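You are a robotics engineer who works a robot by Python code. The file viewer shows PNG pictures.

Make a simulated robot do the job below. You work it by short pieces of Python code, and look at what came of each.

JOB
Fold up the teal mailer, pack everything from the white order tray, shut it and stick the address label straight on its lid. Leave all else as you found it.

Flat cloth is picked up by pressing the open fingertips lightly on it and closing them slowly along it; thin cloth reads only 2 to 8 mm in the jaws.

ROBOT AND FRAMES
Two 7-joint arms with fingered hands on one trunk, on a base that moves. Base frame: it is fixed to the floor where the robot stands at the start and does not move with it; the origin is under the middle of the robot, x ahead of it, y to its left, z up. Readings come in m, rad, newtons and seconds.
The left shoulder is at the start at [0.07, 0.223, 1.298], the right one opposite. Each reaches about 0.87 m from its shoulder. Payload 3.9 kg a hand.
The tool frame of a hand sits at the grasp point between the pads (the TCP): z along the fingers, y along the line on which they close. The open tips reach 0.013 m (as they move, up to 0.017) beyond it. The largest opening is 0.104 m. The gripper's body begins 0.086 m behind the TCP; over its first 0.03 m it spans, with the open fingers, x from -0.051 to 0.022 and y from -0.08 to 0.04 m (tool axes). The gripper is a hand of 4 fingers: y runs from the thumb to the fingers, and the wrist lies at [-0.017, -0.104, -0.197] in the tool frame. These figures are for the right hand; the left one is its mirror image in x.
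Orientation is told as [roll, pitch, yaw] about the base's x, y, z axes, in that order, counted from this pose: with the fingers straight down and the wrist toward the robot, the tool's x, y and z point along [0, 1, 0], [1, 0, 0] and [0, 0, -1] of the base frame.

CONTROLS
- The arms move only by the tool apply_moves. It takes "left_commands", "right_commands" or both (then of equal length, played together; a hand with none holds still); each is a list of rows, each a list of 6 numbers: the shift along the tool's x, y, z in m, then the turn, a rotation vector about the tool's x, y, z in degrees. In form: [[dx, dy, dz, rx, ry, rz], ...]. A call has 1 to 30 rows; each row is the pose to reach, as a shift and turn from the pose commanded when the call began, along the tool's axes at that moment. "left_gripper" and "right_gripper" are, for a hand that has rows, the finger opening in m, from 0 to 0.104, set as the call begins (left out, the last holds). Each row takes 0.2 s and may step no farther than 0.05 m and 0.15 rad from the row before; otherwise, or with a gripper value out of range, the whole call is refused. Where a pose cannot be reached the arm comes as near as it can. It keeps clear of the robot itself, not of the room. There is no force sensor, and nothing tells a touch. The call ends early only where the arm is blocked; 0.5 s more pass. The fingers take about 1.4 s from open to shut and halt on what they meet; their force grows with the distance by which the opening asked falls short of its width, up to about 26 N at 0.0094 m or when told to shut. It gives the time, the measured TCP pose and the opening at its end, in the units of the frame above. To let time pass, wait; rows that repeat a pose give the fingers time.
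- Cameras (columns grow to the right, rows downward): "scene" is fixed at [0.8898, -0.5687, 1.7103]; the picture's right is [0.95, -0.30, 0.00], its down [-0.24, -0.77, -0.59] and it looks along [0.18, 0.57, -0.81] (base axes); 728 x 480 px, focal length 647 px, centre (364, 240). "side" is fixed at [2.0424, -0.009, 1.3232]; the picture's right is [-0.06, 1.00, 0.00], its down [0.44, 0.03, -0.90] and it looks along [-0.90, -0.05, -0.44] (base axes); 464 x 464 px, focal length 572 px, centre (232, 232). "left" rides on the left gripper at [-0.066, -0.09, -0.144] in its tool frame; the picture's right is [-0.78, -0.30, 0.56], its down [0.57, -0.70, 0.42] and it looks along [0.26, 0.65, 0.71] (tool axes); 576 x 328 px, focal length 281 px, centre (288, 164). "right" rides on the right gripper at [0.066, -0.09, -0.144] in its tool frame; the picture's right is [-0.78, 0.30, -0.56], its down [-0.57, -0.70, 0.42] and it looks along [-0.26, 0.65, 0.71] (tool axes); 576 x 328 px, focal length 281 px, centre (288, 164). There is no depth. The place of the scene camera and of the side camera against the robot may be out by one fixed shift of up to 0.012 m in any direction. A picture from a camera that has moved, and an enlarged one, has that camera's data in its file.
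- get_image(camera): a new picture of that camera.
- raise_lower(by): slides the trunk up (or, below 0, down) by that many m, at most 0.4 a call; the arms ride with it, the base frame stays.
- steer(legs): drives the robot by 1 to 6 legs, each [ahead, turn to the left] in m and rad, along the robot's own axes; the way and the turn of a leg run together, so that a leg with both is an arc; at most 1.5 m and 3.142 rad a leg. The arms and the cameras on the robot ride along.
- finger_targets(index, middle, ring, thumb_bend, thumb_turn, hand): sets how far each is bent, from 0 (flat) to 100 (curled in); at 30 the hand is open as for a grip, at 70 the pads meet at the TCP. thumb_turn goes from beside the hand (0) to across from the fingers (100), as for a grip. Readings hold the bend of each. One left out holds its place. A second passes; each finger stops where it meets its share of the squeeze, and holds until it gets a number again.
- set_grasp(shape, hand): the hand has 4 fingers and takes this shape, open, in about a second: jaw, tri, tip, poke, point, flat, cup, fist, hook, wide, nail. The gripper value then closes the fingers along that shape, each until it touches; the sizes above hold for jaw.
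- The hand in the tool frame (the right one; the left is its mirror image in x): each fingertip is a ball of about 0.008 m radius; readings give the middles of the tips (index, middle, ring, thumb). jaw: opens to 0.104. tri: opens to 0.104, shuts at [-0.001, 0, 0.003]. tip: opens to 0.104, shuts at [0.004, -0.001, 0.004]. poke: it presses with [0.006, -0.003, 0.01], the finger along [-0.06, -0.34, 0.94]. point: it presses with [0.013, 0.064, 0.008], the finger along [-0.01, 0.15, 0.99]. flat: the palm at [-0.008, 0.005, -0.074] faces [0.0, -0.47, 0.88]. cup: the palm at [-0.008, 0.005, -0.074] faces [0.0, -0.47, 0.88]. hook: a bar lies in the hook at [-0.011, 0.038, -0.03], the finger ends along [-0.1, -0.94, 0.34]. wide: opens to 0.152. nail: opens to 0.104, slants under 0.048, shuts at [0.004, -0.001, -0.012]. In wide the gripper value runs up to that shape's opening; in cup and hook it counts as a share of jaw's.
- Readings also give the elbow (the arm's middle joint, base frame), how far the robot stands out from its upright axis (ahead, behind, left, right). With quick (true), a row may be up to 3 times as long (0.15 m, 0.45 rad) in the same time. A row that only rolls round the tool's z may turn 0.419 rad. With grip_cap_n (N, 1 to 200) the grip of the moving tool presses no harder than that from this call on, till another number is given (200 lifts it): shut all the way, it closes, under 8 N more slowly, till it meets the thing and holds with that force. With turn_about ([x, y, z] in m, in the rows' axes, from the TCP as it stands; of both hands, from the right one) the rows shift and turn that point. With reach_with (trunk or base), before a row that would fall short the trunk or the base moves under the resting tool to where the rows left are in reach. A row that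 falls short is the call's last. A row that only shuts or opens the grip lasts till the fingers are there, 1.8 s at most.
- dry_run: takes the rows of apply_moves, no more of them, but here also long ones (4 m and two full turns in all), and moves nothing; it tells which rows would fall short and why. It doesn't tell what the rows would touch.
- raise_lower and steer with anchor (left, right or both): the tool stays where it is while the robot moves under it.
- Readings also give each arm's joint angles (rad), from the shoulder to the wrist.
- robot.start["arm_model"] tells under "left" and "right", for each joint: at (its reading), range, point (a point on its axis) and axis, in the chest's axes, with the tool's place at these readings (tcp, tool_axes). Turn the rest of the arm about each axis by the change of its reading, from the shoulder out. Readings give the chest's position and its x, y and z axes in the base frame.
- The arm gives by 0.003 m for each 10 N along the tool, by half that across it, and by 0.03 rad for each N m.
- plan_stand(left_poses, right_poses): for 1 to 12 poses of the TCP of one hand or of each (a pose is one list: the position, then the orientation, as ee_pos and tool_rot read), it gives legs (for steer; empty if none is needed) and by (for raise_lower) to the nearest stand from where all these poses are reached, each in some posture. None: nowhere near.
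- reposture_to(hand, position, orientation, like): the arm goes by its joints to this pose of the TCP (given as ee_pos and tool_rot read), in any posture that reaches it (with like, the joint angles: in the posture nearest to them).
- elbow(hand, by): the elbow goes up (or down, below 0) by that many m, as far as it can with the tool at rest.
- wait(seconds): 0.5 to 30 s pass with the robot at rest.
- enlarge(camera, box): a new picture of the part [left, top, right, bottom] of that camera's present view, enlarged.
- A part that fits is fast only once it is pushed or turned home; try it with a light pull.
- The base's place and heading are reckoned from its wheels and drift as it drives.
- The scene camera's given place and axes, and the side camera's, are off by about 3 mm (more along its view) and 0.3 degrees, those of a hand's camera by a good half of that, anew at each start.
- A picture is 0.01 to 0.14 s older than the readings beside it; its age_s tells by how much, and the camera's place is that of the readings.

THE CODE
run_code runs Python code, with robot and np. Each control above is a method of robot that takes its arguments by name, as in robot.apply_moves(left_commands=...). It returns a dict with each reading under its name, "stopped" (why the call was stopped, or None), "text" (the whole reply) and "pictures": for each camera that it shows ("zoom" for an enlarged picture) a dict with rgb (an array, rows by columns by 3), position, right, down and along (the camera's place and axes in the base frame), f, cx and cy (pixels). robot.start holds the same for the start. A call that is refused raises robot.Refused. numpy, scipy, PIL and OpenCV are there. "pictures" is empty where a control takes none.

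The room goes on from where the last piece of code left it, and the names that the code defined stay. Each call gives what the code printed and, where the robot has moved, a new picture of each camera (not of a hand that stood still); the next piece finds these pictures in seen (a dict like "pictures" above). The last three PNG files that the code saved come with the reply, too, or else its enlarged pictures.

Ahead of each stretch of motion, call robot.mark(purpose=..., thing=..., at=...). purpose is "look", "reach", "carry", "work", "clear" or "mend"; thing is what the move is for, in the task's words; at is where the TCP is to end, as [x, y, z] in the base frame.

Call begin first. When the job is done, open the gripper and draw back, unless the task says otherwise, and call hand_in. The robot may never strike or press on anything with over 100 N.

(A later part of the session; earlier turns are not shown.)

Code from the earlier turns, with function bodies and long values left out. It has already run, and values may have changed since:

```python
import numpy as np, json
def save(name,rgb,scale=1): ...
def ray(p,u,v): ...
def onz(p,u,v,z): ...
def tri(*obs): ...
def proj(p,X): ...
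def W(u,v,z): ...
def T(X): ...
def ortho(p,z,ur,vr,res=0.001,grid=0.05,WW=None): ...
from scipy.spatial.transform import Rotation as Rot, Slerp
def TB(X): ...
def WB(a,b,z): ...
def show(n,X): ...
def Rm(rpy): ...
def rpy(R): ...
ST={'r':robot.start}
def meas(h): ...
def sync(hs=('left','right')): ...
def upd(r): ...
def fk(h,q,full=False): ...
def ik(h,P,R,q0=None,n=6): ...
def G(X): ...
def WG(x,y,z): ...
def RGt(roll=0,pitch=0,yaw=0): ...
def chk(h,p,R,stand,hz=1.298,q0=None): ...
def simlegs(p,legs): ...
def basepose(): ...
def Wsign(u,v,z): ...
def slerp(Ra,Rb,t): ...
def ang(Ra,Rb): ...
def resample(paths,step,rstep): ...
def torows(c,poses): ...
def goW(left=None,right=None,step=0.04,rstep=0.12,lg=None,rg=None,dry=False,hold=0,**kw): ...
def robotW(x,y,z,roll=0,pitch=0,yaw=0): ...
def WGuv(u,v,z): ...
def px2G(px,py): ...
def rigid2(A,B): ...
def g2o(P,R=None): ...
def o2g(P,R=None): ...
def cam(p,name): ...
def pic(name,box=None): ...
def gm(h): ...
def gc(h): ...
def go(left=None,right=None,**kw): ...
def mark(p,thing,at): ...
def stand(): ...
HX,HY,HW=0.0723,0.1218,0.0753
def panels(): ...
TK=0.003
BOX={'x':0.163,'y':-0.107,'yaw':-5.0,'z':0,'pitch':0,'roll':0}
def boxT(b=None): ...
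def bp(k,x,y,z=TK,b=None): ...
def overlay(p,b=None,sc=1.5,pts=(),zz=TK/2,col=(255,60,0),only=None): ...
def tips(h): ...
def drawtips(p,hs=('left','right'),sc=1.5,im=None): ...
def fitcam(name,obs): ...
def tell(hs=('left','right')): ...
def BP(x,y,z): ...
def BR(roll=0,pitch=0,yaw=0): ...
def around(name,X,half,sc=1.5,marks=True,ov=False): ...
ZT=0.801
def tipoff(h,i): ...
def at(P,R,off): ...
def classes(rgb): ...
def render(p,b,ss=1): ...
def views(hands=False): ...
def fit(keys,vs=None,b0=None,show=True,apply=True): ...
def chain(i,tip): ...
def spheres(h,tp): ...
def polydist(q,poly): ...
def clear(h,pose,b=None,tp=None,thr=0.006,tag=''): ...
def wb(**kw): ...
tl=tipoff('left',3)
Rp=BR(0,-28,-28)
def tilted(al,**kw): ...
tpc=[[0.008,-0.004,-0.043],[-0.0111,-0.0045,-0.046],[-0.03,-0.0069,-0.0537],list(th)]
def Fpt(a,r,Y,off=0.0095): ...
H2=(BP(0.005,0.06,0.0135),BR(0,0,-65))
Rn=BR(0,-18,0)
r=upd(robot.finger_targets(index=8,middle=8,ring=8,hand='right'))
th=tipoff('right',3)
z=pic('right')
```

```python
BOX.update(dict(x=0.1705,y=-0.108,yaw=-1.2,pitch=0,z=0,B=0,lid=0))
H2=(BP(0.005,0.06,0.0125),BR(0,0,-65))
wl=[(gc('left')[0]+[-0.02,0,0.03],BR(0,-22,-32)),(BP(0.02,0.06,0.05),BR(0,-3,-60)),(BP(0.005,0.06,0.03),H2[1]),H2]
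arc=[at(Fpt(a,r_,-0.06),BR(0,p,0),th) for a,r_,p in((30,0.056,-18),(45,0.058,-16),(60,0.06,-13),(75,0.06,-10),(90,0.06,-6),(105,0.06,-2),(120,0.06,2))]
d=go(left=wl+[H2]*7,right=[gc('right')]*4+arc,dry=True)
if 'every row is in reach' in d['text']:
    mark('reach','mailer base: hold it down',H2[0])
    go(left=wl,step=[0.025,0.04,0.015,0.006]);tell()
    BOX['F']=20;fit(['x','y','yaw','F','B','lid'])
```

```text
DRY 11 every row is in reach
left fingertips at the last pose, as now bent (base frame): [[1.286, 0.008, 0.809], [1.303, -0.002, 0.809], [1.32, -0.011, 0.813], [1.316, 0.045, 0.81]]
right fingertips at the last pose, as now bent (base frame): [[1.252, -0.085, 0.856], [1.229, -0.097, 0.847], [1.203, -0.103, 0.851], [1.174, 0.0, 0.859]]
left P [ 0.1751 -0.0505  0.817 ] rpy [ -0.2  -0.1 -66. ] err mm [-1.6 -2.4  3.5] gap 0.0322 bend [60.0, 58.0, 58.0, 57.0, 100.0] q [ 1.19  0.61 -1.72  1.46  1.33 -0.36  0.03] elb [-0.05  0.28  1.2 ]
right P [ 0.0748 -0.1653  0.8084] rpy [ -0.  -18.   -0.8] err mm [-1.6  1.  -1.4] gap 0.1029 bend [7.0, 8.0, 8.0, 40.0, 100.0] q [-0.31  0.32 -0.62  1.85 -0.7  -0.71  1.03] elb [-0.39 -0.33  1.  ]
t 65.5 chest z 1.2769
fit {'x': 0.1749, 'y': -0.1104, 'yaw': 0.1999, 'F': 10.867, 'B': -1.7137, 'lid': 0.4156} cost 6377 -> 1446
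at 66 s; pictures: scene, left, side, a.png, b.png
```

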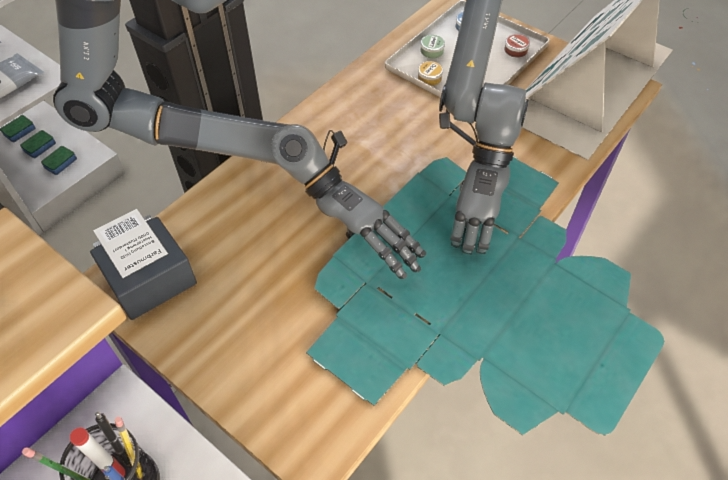

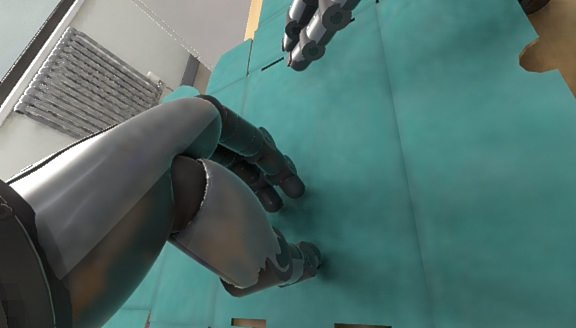

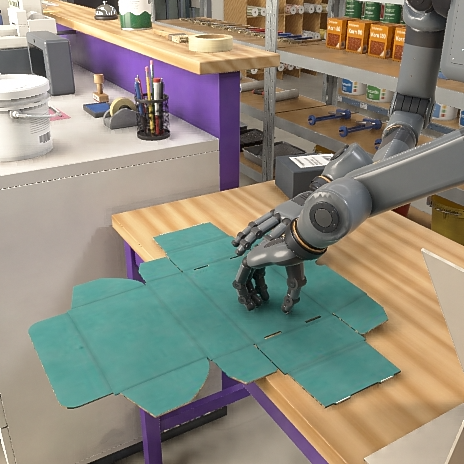

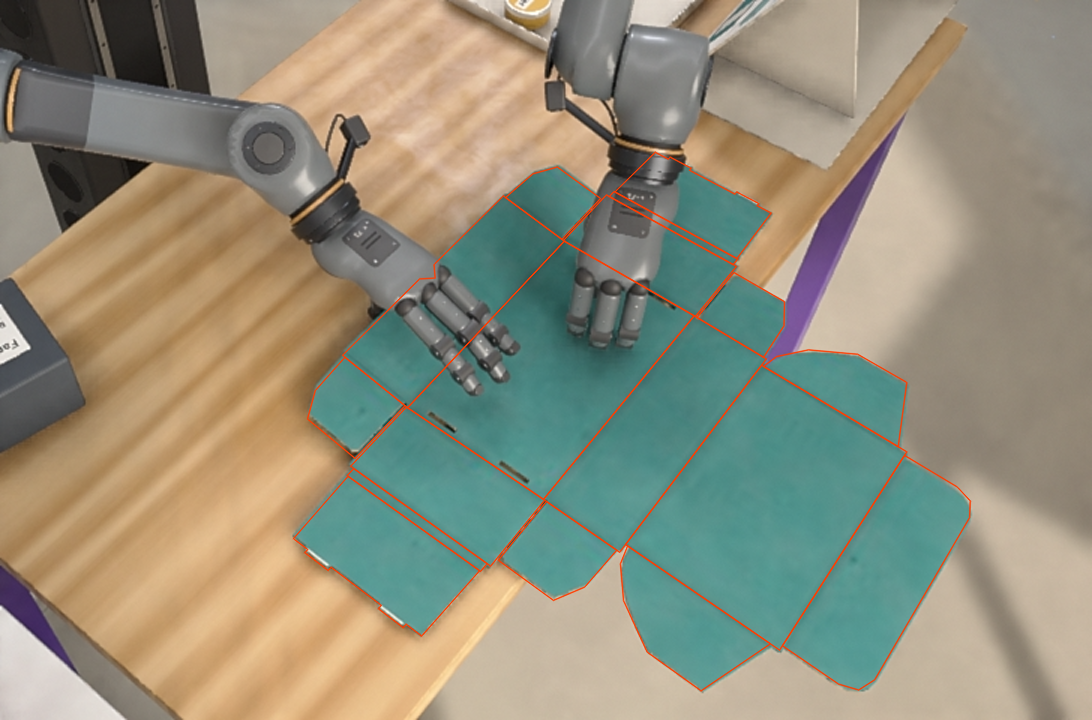

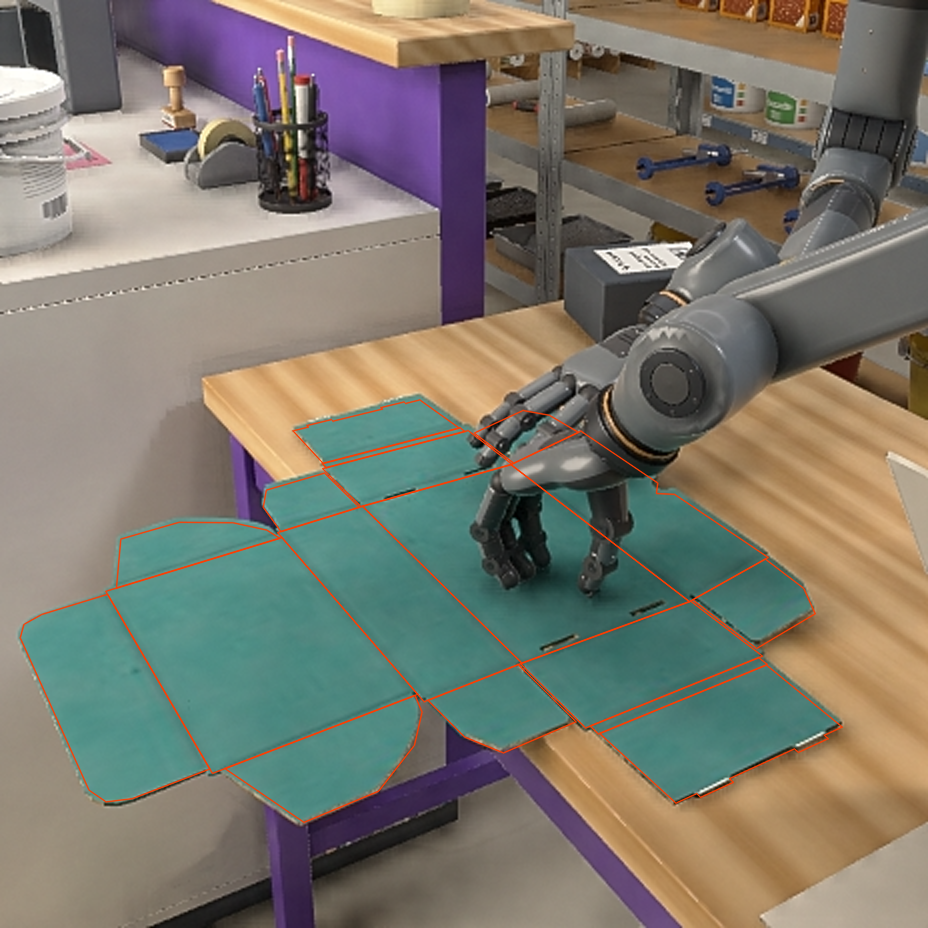

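```python
H2=(gc('left')[0]+[0,0,-0.002],gc('left')[1])
def Farc(L): return [at(Fpt(a,r_,Y),BR(0,p,yw),th) for a,r_,p,Y,yw in L]
arc=Farc(((25,0.06,-18,-0.05,-4),(40,0.061,-16,-0.04,-10),(55,0.062,-14,-0.032,-14),(70,0.062,-11,-0.03,-15)))
arc2=Farc(((85,0.062,-8,-0.03,-15),(100,0.062,-5,-0.03,-15),(120,0.062,-2,-0.03,-15)))
d=go(left=[H2],right=arc+arc2,dry=True)
for p_,a in zip(arc+arc2,(25,40,55,70,85,100,120)): clear('right',p_,wb(F=a),None,0.004,str(a))
if 'every row is in reach' in d['text']:
    mark('work','front wall of the mailer: fold it up',arc[-1][0])
    go(left=[H2],right=arc,step=0.009);tell()
    BOX['F']=65;fit(['x','y','yaw','F','roll','pitch','z'])
```

```text
DRY 4 every row is in reach
left fingertips at the last pose, as now bent (base frame): [[1.286, 0.009, 0.807], [1.303, -0.002, 0.807], [1.32, -0.011, 0.811], [1.317, 0.046, 0.808]]
right fingertips at the last pose, as now bent (base frame): [[1.256, -0.091, 0.867], [1.235, -0.109, 0.861], [1.207, -0.113, 0.867], [1.199, 0.012, 0.86]]
25 right F/th3:4 F/thT:2
40 right F/thT:2
55 right F/thT:2
70 right F/thT:2
85 right F/thT:2
100 right F/thT:2
120 right F/thT:2
left P [ 0.1772 -0.0504  0.8151] rpy [ -0.2  -0.3 -66. ] err mm [ 0.4 -2.3  3.6] gap 0.0299 bend [58.0, 58.0, 58.0, 59.0, 100.0] q [ 1.19  0.61 -1.72  1.46  1.33 -0.35  0.03] elb [-0.04  0.28  1.2 ]
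right P [ 0.0986 -0.1514  0.8489] rpy [  0.  -11.2 -14.8] err mm [-2.7 -1.6 -1.2] gap 0.106 bend [6.0, 8.0, 8.0, 40.0, 100.0] q [-0.13  0.22 -0.67  1.88 -0.61 -1.16  1.06] elb [-0.34 -0.3   0.99]
t 67.4 chest z 1.2726
fit {'x': 0.1777, 'y': -0.1118, 'yaw': 0.9925, 'F': 62.5975, 'roll': -0.1507, 'pitch': 0.0082, 'z': -0.0004} cost 3301 -> 1405
at 68 s; pictures: scene, right, side, a.png, b.png
```

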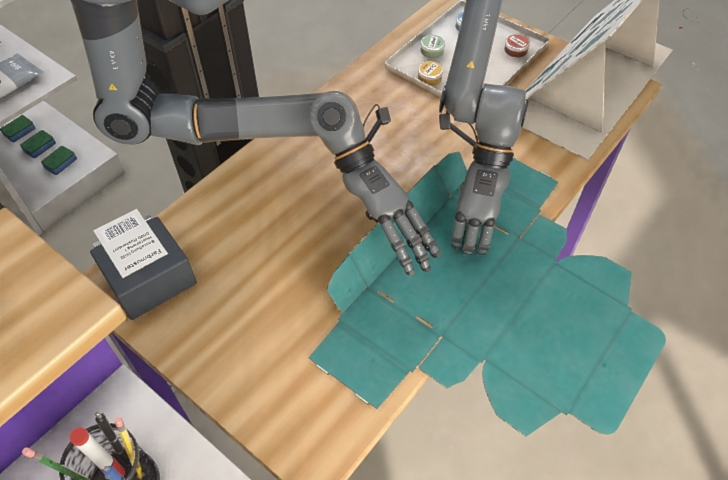

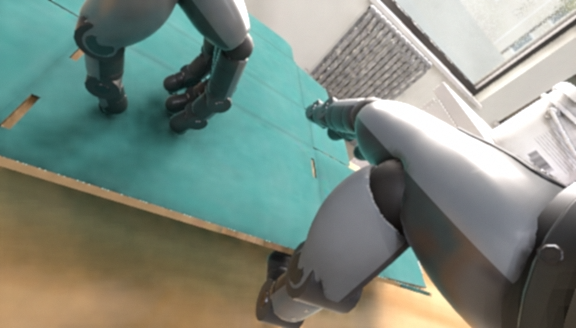

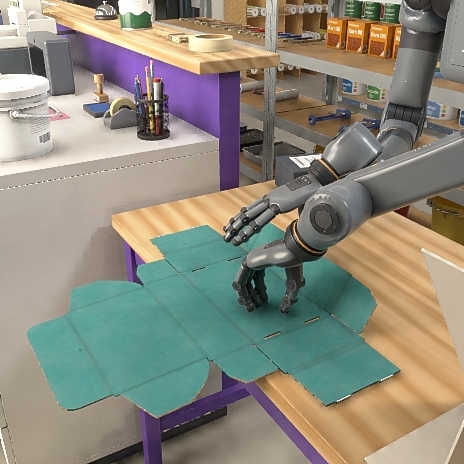

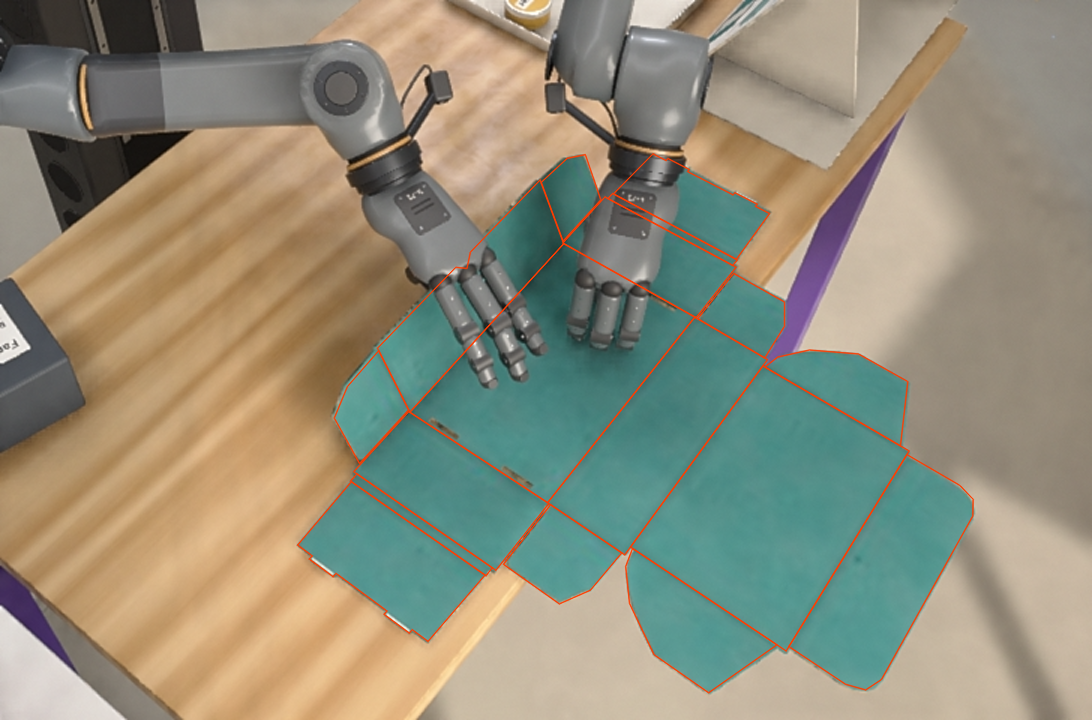

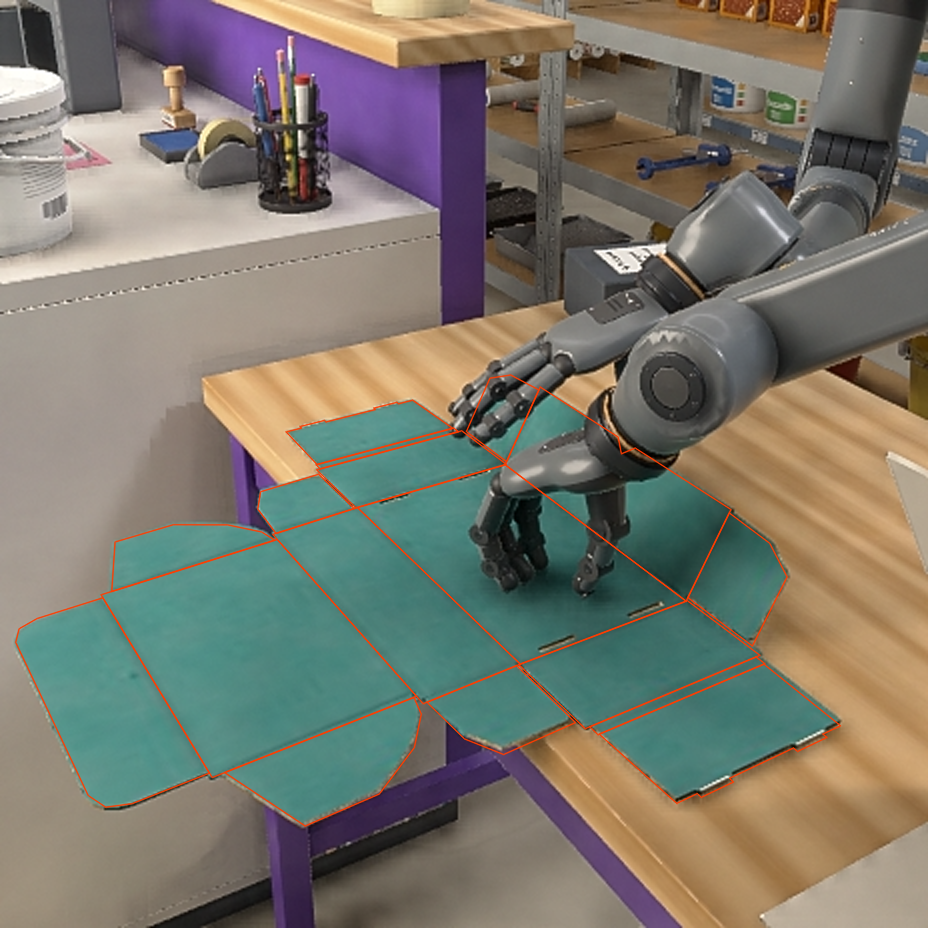

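```python
BOX.update(roll=0,pitch=0,z=0)
clear('left',gm('left'),wb(F=115),None,0.01)
arc2=Farc(((80,0.062,-9,-0.03,-16),(100,0.062,-5,-0.03,-16),(118,0.062,-2,-0.03,-16)))
go(right=arc2,step=0.01);tell()
BOX['F']=112;fit(['x','y','yaw','F'])
z=pic('left');save('c.png',overlay(z,sc=2))
```

```text
left base/idx3:5 base/idxT:-1 base/mid2:9 base/mid3:4 base/midT:-1 base/ring3:8 base/ringT:3 base/th3:10 base/thT:1 table/idx3:8 table/idxT:2 table/mid3:7 table/midT:2 table/ringT:6 table/thT:4
left P [ 0.1768 -0.0478  0.8162] rpy [  0.1   0.2 -66.1] err mm [0.1 0.3 4.7] gap 0.0308 bend [59.0, 58.0, 58.0, 58.0, 100.0] q [ 1.19  0.61 -1.72  1.46  1.32 -0.36  0.04] elb [-0.05  0.28  1.2 ]
right P [ 0.1503 -0.1501  0.8501] rpy [ -0.2  -1.9 -14.5] err mm [-3.5  1.3  0.4] gap 0.1055 bend [6.0, 8.0, 8.0, 40.0, 100.0] q [ 0.11  0.21 -0.59  1.74 -0.31 -1.3   0.95] elb [-0.27 -0.3   0.99]
t 69.2 chest z 1.2741
fit {'x': 0.2157, 'y': -0.0942, 'yaw': 16.4874, 'F': 69.6466} cost 54679 -> 1930
at 69 s; pictures: scene, right, side, a.png, b.png, c.png
```

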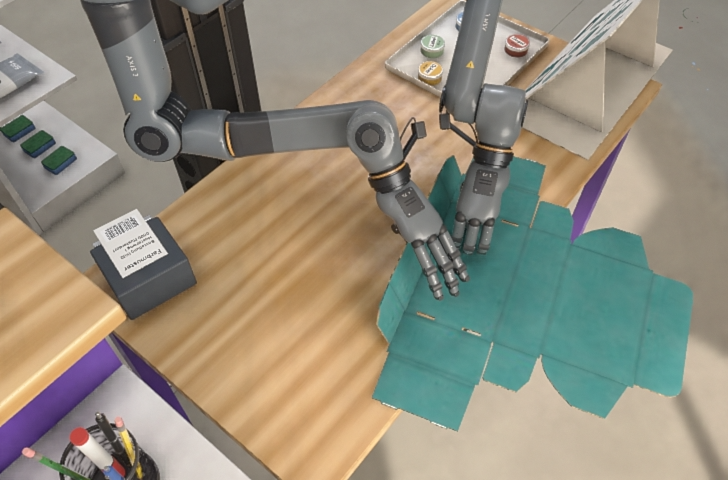

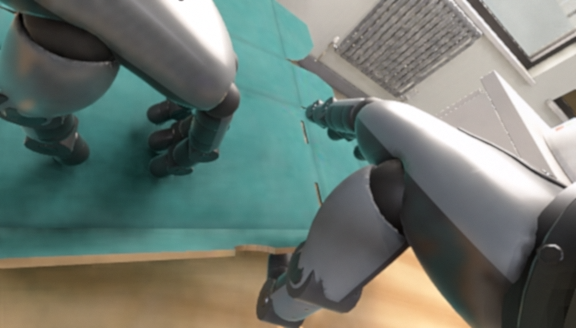

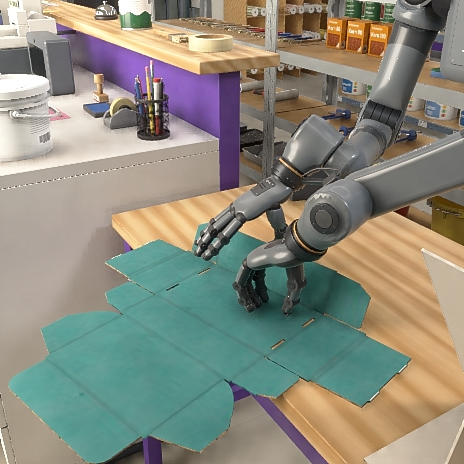

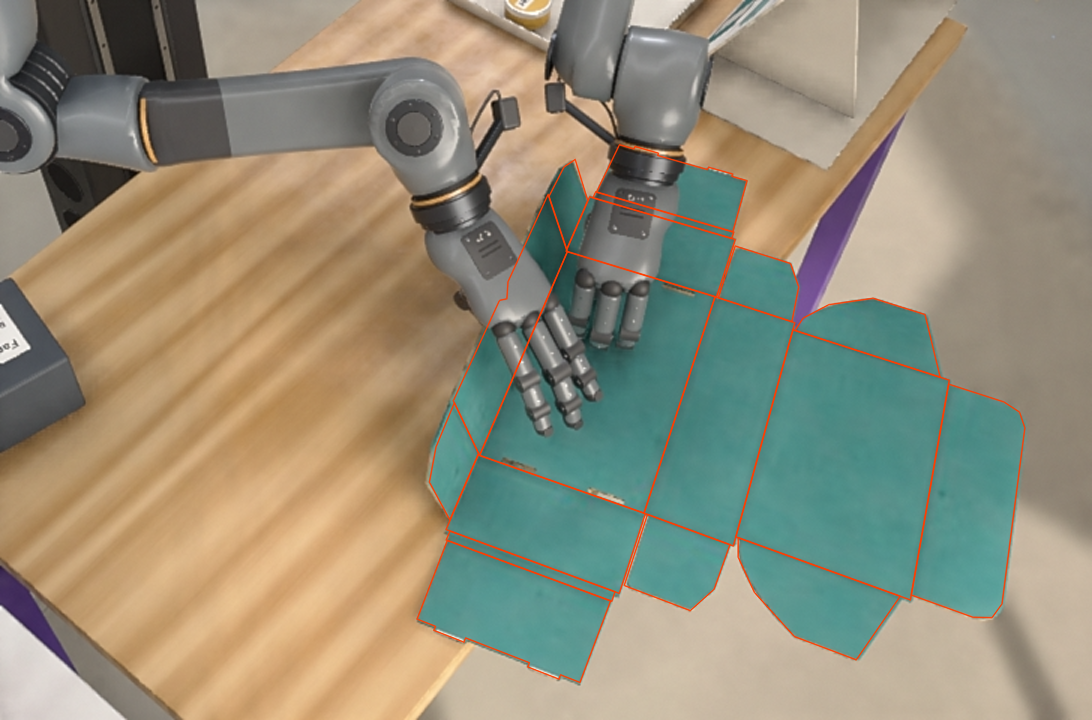

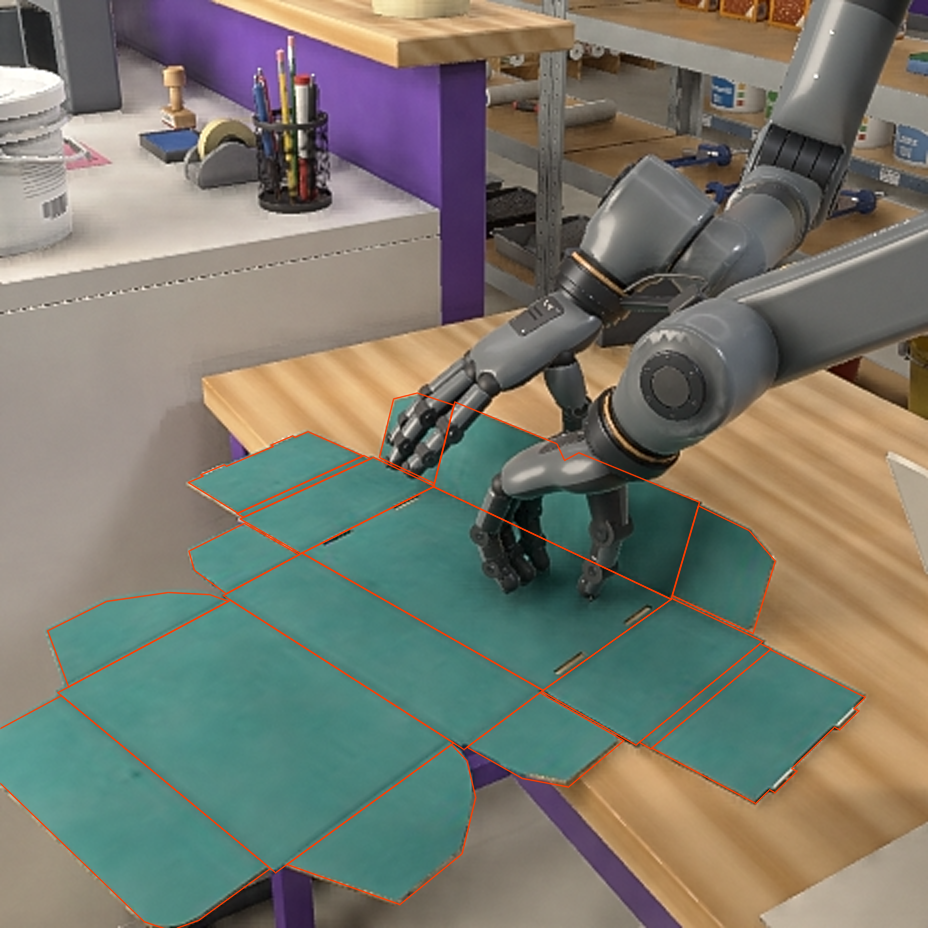

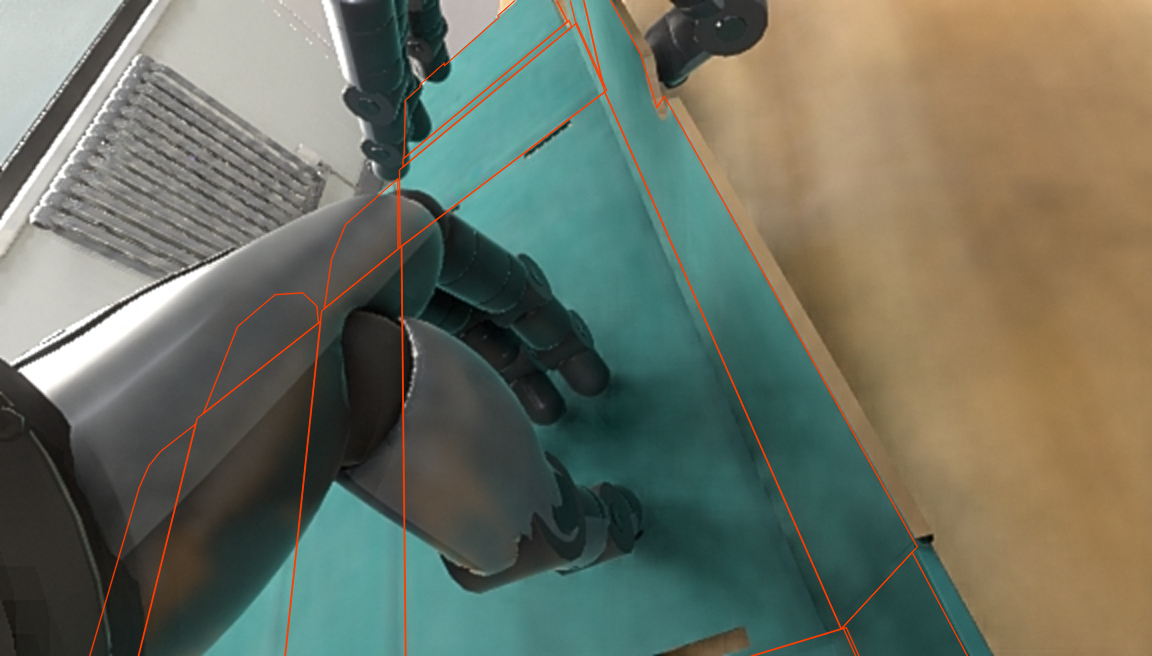

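```python
def toB(P): return Rot.from_euler('z',-BOX['yaw'],degrees=True).as_matrix()@(np.array(P)-[BOX['x'],BOX['y'],ZT])
print([toB(t) for t in tips('left')],toB(tips('right')[3]))
Rr=gc('right')[1];Yt=toB(tips('right')[3])[1]
mark('mend','front wall of the mailer: ease off',at(Fpt(35,0.06,Yt),Rr,th)[0])
go(right=[at(Fpt(52,0.06,Yt),RGt(0,-8,-10),th),at(Fpt(35,0.06,Yt),RGt(0,-14,-5),th)],step=0.01);tell()
BOX['F']=45;fit(['x','y','yaw','F'])
z=pic('left');save('c.png',overlay(z,sc=2))
```

```text
[array([-0.0305,  0.0322,  0.0107]), array([-0.0095,  0.0346,  0.0111]), array([0.0105, 0.0371, 0.015 ]), array([-0.0276,  0.0805,  0.012 ])] [-0.1061 -0.0201  0.0617]
left P [ 0.1767 -0.0473  0.816 ] rpy [ -0.    0.1 -66.3] err mm [-0.1  0.8  4.5] gap 0.0302 bend [59.0, 58.0, 58.0, 58.0, 100.0] q [ 1.19  0.61 -1.72  1.46  1.32 -0.36  0.03] elb [-0.05  0.28  1.2 ]
right P [ 0.1296 -0.1527  0.8231] rpy [ -0.1 -13.9  -4.7] err mm [-0.4  0.8 -0.2] gap 0.1028 bend [6.0, 8.0, 8.0, 41.0, 100.0] q [-0.06  0.33 -0.67  1.78 -0.51 -0.94  1.04] elb [-0.31 -0.33  0.99]
t 70.6 chest z 1.2751
fit {'x': 0.2168, 'y': -0.0945, 'yaw': 16.908, 'F': 36.3285} cost 2696 -> 1978
at 71 s; pictures: scene, right, side, a.png, b.png, c.png
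```

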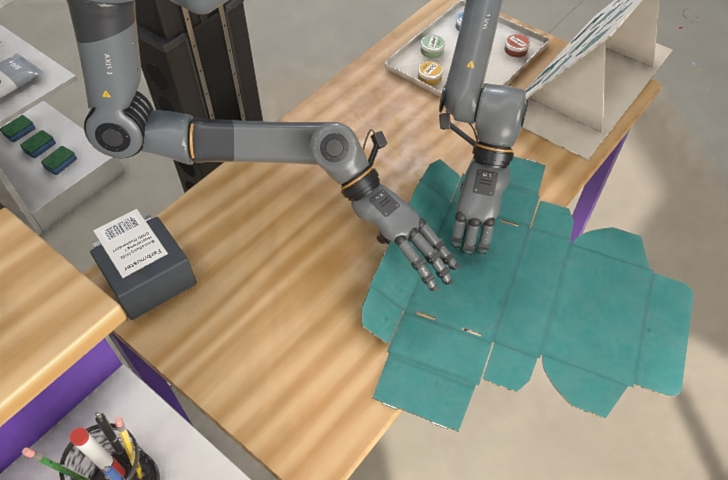

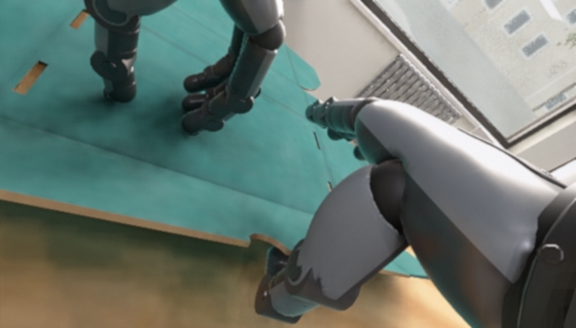

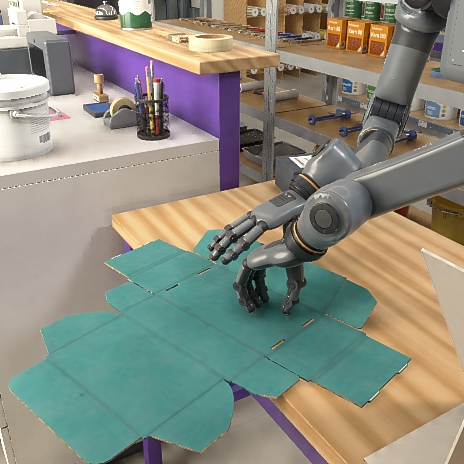

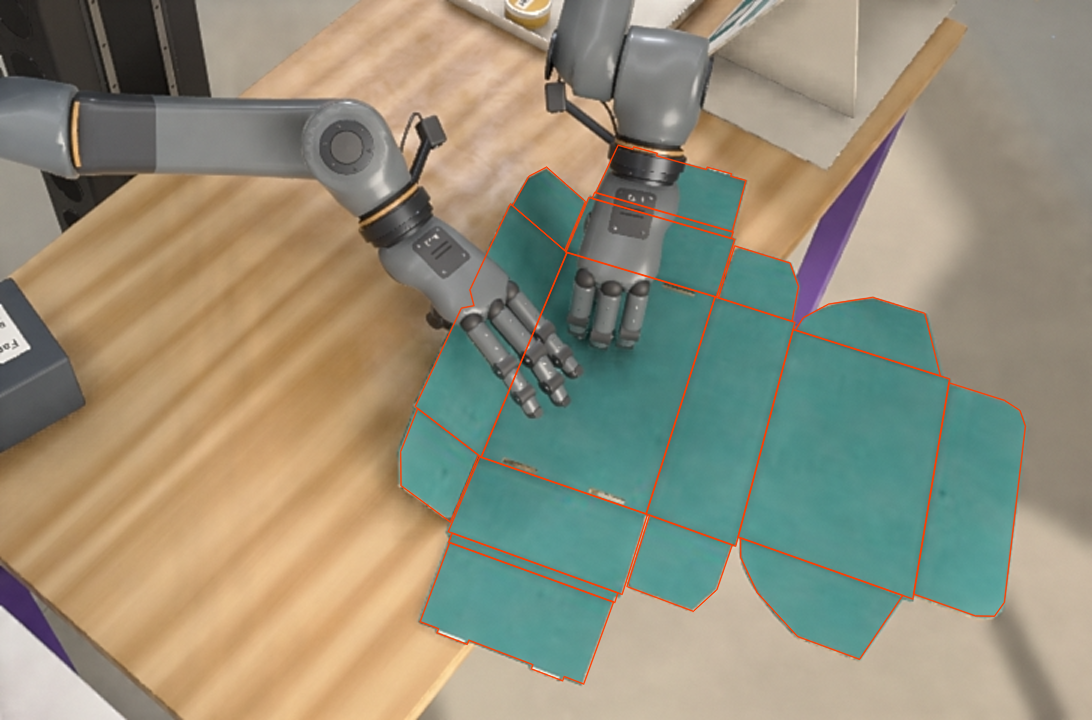

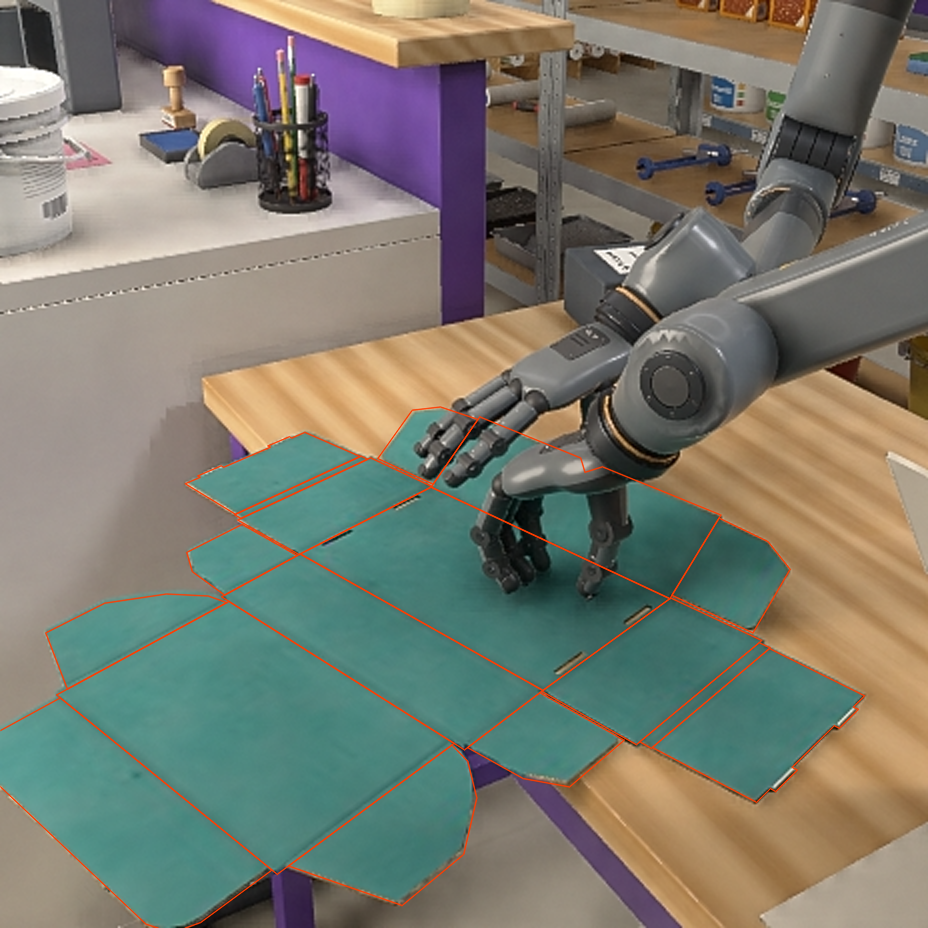

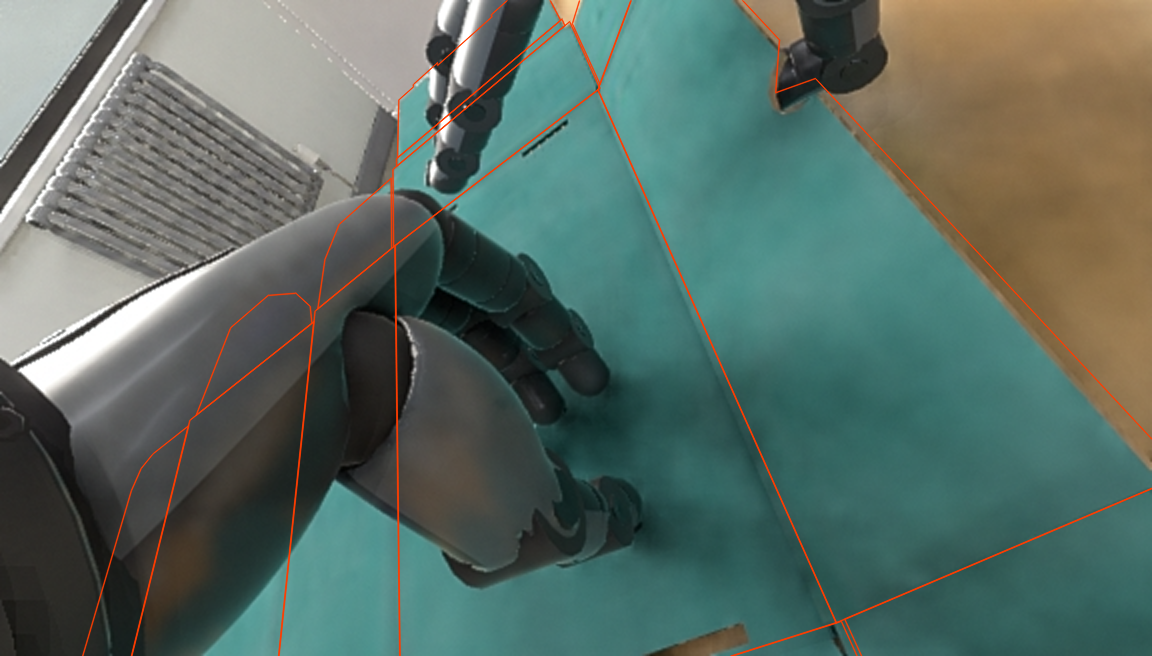

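```python
vs=views(['left','right']);fit(['F'],vs,show=False)
def jawtips(h,g):
    f=g/0.104;o=np.array([[0.012,0.059,0.003],[-0.011,0.06,0.004],[-0.035,0.06,0],[0,-0.06,0.001]]);c=np.array([[0.007,0.008,0.004],[-0.011,0.008,0.004],[-0.03,0.008,0],[0,-0.009,0.003]])
    t=c+(o-c)*f
    if h=='left':t[:,0]*=-1
    return t
def Fw(a,r,Y,b=None): return bp('F',-HX-r,Y,TK/2,dict(b or BOX,F=a))
Yp=-0.055
for r_,g in((0.11,0.104),(0.075,0.03),(0.055,0.03),(0.04,0.03),(0.04,0.003)):
    clear('right',(Fw(42,r_,Yp),BR(0,-36,0)),None,jawtips('right',g),0.006,'%g %g'%(r_,g))
Bt=wb(x=0.0,y=-0.108,yaw=0)
for a,p in((45,-32),(70,-7),(90,13),(110,33),(124,47)):
    clear('right',(Fw(a,0.04,Yp,Bt),RGt(0,p,0)),dict(Bt,F=a),jawtips('right',0.003),0.004,str(a))
    for hz in(1.274,1.37): chk('right',Fw(a,0.04,Yp,Bt),RGt(0,p,0),stand(),hz)
```

```text
fit {'F': 36.8373} cost 5328 -> 5198
0.11 0.104 right 
0.075 0.03 right 
0.055 0.03 right 
0.04 0.03 right table/thT:4
0.04 0.003 right F/idxT:2 F/midT:2 F/ringT:3 F/th2:-5 F/th3:-3 F/thT:-2
45 right F/idxT:-1 F/midT:-1 F/ringT:-0 F/th2:1 F/th3:2 F/thT:1
right [-0.101 -0.163  0.831] err 0.0001 q [-0.47  0.86 -1.05  2.01 -1.47 -1.01  1.99] elbow [-0.44 -0.45  1.09] reach 0.345
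right [-0.101 -0.163  0.831] err 0.0001 q [-0.27  0.76 -1.2   1.63 -1.51 -1.07  2.23] elbow [-0.39 -0.43  1.15] reach 0.437
70 right F/idxT:-1 F/midT:-1 F/ringT:-0 F/th2:1 F/th3:2 F/thT:1
right [-0.086 -0.163  0.84 ] err 0.0000 q [-0.8   0.32 -0.71  2.26 -0.72 -0.81  0.76] elbow [-0.53 -0.31  1.07] reach 0.296
right [-0.086 -0.163  0.84 ] err 0.0001 q [-0.76  0.2  -0.61  1.92 -0.83 -0.55  0.89] elbow [-0.52 -0.28  1.15] reach 0.382
90 right F/idxT:-1 F/midT:-1 F/ringT:-0 F/th2:1 F/th3:2 F/thT:1
right [-0.072 -0.163  0.842] err 0.0000 q [-0.52  0.21 -0.65  2.29 -0.32 -1.38  0.5 ] elbow [-0.45 -0.29  1.01] reach 0.309
right [-0.072 -0.163  0.842] err 0.0000 q [-0.51  0.22 -0.63  2.   -0.32 -1.1   0.58] elbow [-0.45 -0.3   1.11] reach 0.383
110 right F/idxT:-1 F/midT:-1 F/ringT:-0 F/th2:1 F/th3:2 F/thT:1
right [-0.059 -0.163  0.84 ] err 0.0000 q [-0.24  0.05 -0.5   2.11 -0.09 -1.81  0.4 ] elbow [-0.37 -0.26  0.99] reach 0.367
right [-0.059 -0.163  0.84 ] err 0.0000 q [-0.25  0.1  -0.51  1.85 -0.05 -1.53  0.45] elbow [-0.37 -0.27  1.08] reach 0.430
124 right F/idxT:-1 F/midT:-1 F/ringT:-0 F/th2:1 F/th3:2 F/thT:1
right [-0.05  -0.163  0.836] err 0.0001 q [-0.1  -0.28 -0.25  1.84 -0.27 -1.98  0.14] elbow [-0.32 -0.17  1.  ] reach 0.423
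right [-0.05  -0.163  0.836] err 0.0000 q [-0.06  0.04 -0.42  1.65  0.08 -1.73  0.41] elbow [-0.31 -0.26  1.08] reach 0.481
at 71 s; pictures: 127_zoom.png, 128_zoom.png
```

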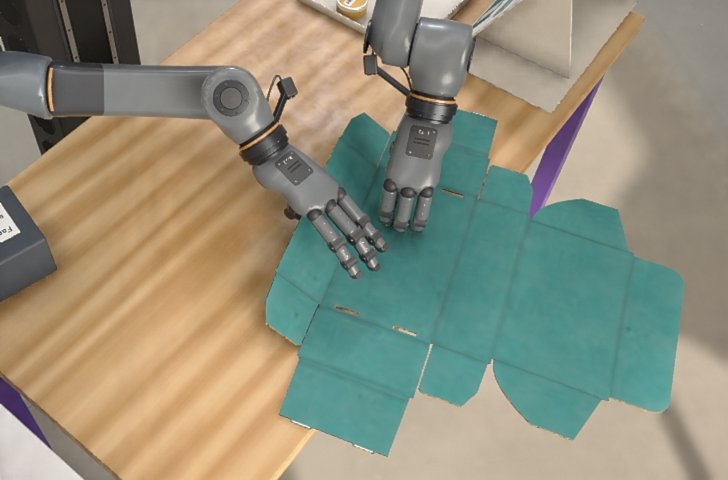

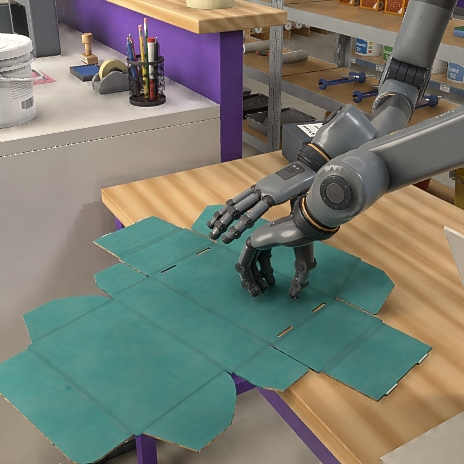

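```python
mark('reach','front wall of the mailer: pinch it',Fw(43,0.04,Yp))
Rp_=BR(0,-35,0)
d=go(right=[(gc('right')[0]+[-0.035,-0.01,0.012],BR(0,-22,-12)),(Fw(44,0.10,Yp),Rp_),(Fw(43,0.04,Yp),Rp_)],dry=True)
if 'every row is in reach' in d['text']:
    go(right=[(gc('right')[0]+[-0.035,-0.01,0.012],BR(0,-22,-12)),(Fw(44,0.105,Yp),Rp_)],step=0.025)
    r=upd(robot.set_grasp(shape='jaw',hand='right'))
    go(right=[(Fw(44,0.09,Yp),Rp_)],step=0.004,rg=0.035)
    go(right=[(Fw(44,0.04,Yp),Rp_)],step=0.014);tell(['right'])
    go(right=[(Fw(44,0.04,Yp),Rp_)],rg=0.0,grip_cap_n=200);tell()
    BOX['F']=44;fit(['x','y','yaw','F'])
```

```text
DRY 6 every row is in reach
right fingertips at the last pose, as now bent (base frame): [[1.238, -0.044, 0.892], [1.229, -0.071, 0.891], [1.207, -0.088, 0.893], [1.152, -0.001, 0.824]]
right P [ 0.1358 -0.1767  0.8304] rpy [  0.1 -35.   17. ] err mm [-0.3 -0.2  0.1] gap 0.0348 bend [57.0, 56.0, 57.0, 56.0, 100.0] q [-0.26  0.33 -0.42  1.66 -0.88 -0.08  1.12] elb [-0.37 -0.34  1.  ]
t 75.8 chest z 1.2735
left P [ 0.175  -0.0482  0.8156] rpy [ -0.1   0.2 -66. ] err mm [-1.7 -0.1  4.1] gap 0.031 bend [59.0, 58.0, 58.0, 58.0, 100.0] q [ 1.19  0.61 -1.72  1.46  1.32 -0.36  0.04] elb [-0.05  0.28  1.2 ]
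right P [ 0.1362 -0.1761  0.8313] rpy [  0.  -35.4  17.2] err mm [0.1 0.4 1. ] gap 0.001 bend [71.0, 72.0, 71.0, 64.0, 100.0] q [-0.26  0.33 -0.41  1.66 -0.89 -0.07  1.11] elb [-0.37 -0.34  1.  ]
t 78.1 chest z 1.2735
fit {'x': 0.2166, 'y': -0.0956, 'yaw': 16.8359, 'F': 40.7783} cost 2203 -> 1917
at 78 s; pictures: scene, right, side, a.png, b.png
```

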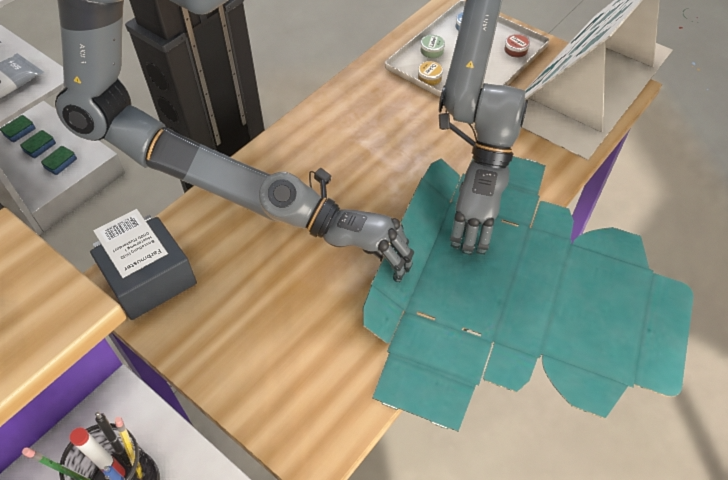

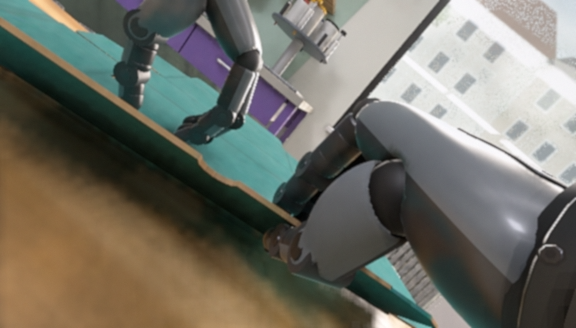

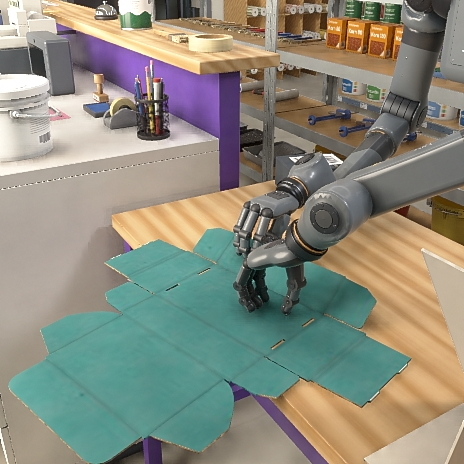

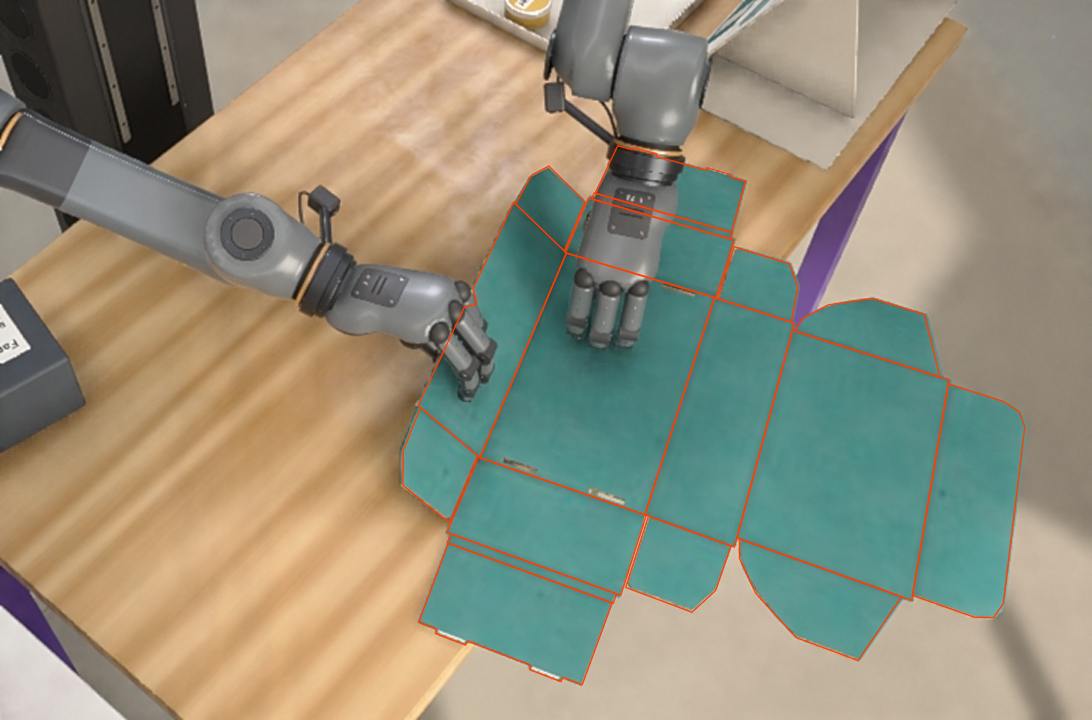

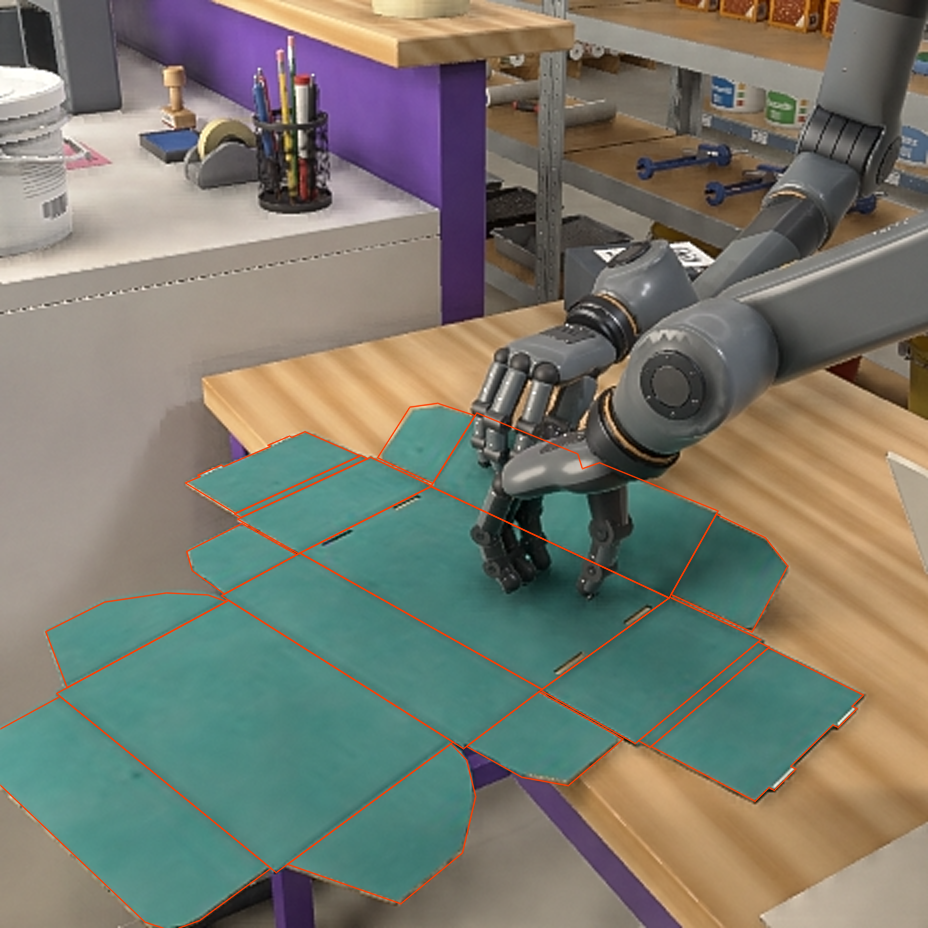

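```python
b0=dict(BOX)
def stage(f,a,p,r_=0.039):
    b=dict(b0,x=b0['x']+(0.0-b0['x'])*f,y=b0['y']+(-0.108-b0['y'])*f,yaw=b0['yaw']*(1-min(1,f*1.3)))
    return (Fw(a,r_,Yp,b),RGt(0,p,b['yaw']))
wr=[gc('right'),stage(0.25,48,-30),stage(0.55,60,-17),stage(0.8,73,-3),stage(1,86,12)]
Pl,Rl=gc('left')
wl=[(Pl+[0,0,0.035],Rl),(Pl+[0,0.02,0.09],Rl),(Pl+[-0.02,0.05,0.12],RGt(0,0,-60)),(Pl+[-0.04,0.07,0.13],RGt(0,0,-55)),(Pl+[-0.05,0.08,0.13],RGt(0,0,-50))]
d=go(left=wl,right=wr,dry=True)
if 'every row is in reach' in d['text']:
    mark('mend','mailer blank: pull it back onto the table',wr[-1][0])
    go(left=wl,right=wr,step=[0.018,0.02,0.02,0.02,0.016],rstep=0.08);tell()
    BOX.update(x=0.0,y=-0.108,yaw=0,F=84)
    def views(hands=False):
        v=[pic('scene',[170,50,600,420]),pic('side',[70,90,464,440])]
        if hands: v+=[pic(h) for h in hands]
        return v
    fit(['x','y','yaw','F','pitch','z','roll'])
```

```text
DRY 9 every row is in reach
left fingertips at the last pose, as now bent (base frame): [[1.325, 0.091, 0.937], [1.344, 0.087, 0.937], [1.364, 0.082, 0.941], [1.344, 0.134, 0.938]]
right fingertips at the last pose, as now bent (base frame): [[1.067, 0.161, 0.839], [1.053, 0.149, 0.839], [1.038, 0.139, 0.841], [1.053, 0.167, 0.843]]
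left P [0.125  0.0315 0.9398] rpy [  0.1   0.1 -49.9] err mm [-1.8 -0.4 -1.7] gap 0.0313 bend [59.0, 58.0, 58.0, 58.0, 100.0] q [ 1.17  1.13 -1.58  2.09  0.85 -0.59  0.67] elb [-0.11  0.4   1.26]
right P [-0.0745 -0.1622  0.8449] rpy [ 0.2 11.4  0.2] err mm [0.5 0.8 3.5] gap 0.0 bend [71.0, 72.0, 72.0, 64.0, 100.0] q [-0.42  0.49 -0.74  2.34 -0.23 -1.37  0.77] elb [-0.43 -0.37  1.03]
t 81.6 chest z 1.2747
fit {'x': -0.0032, 'y': -0.1134, 'yaw': -2.7888, 'F': 86.9451, 'pitch': -1.3452, 'z': -0.0012, 'roll': 0.0953} cost 12871 -> 2697
at 82 s; pictures: scene, right, left, side, a.png, b.png
```

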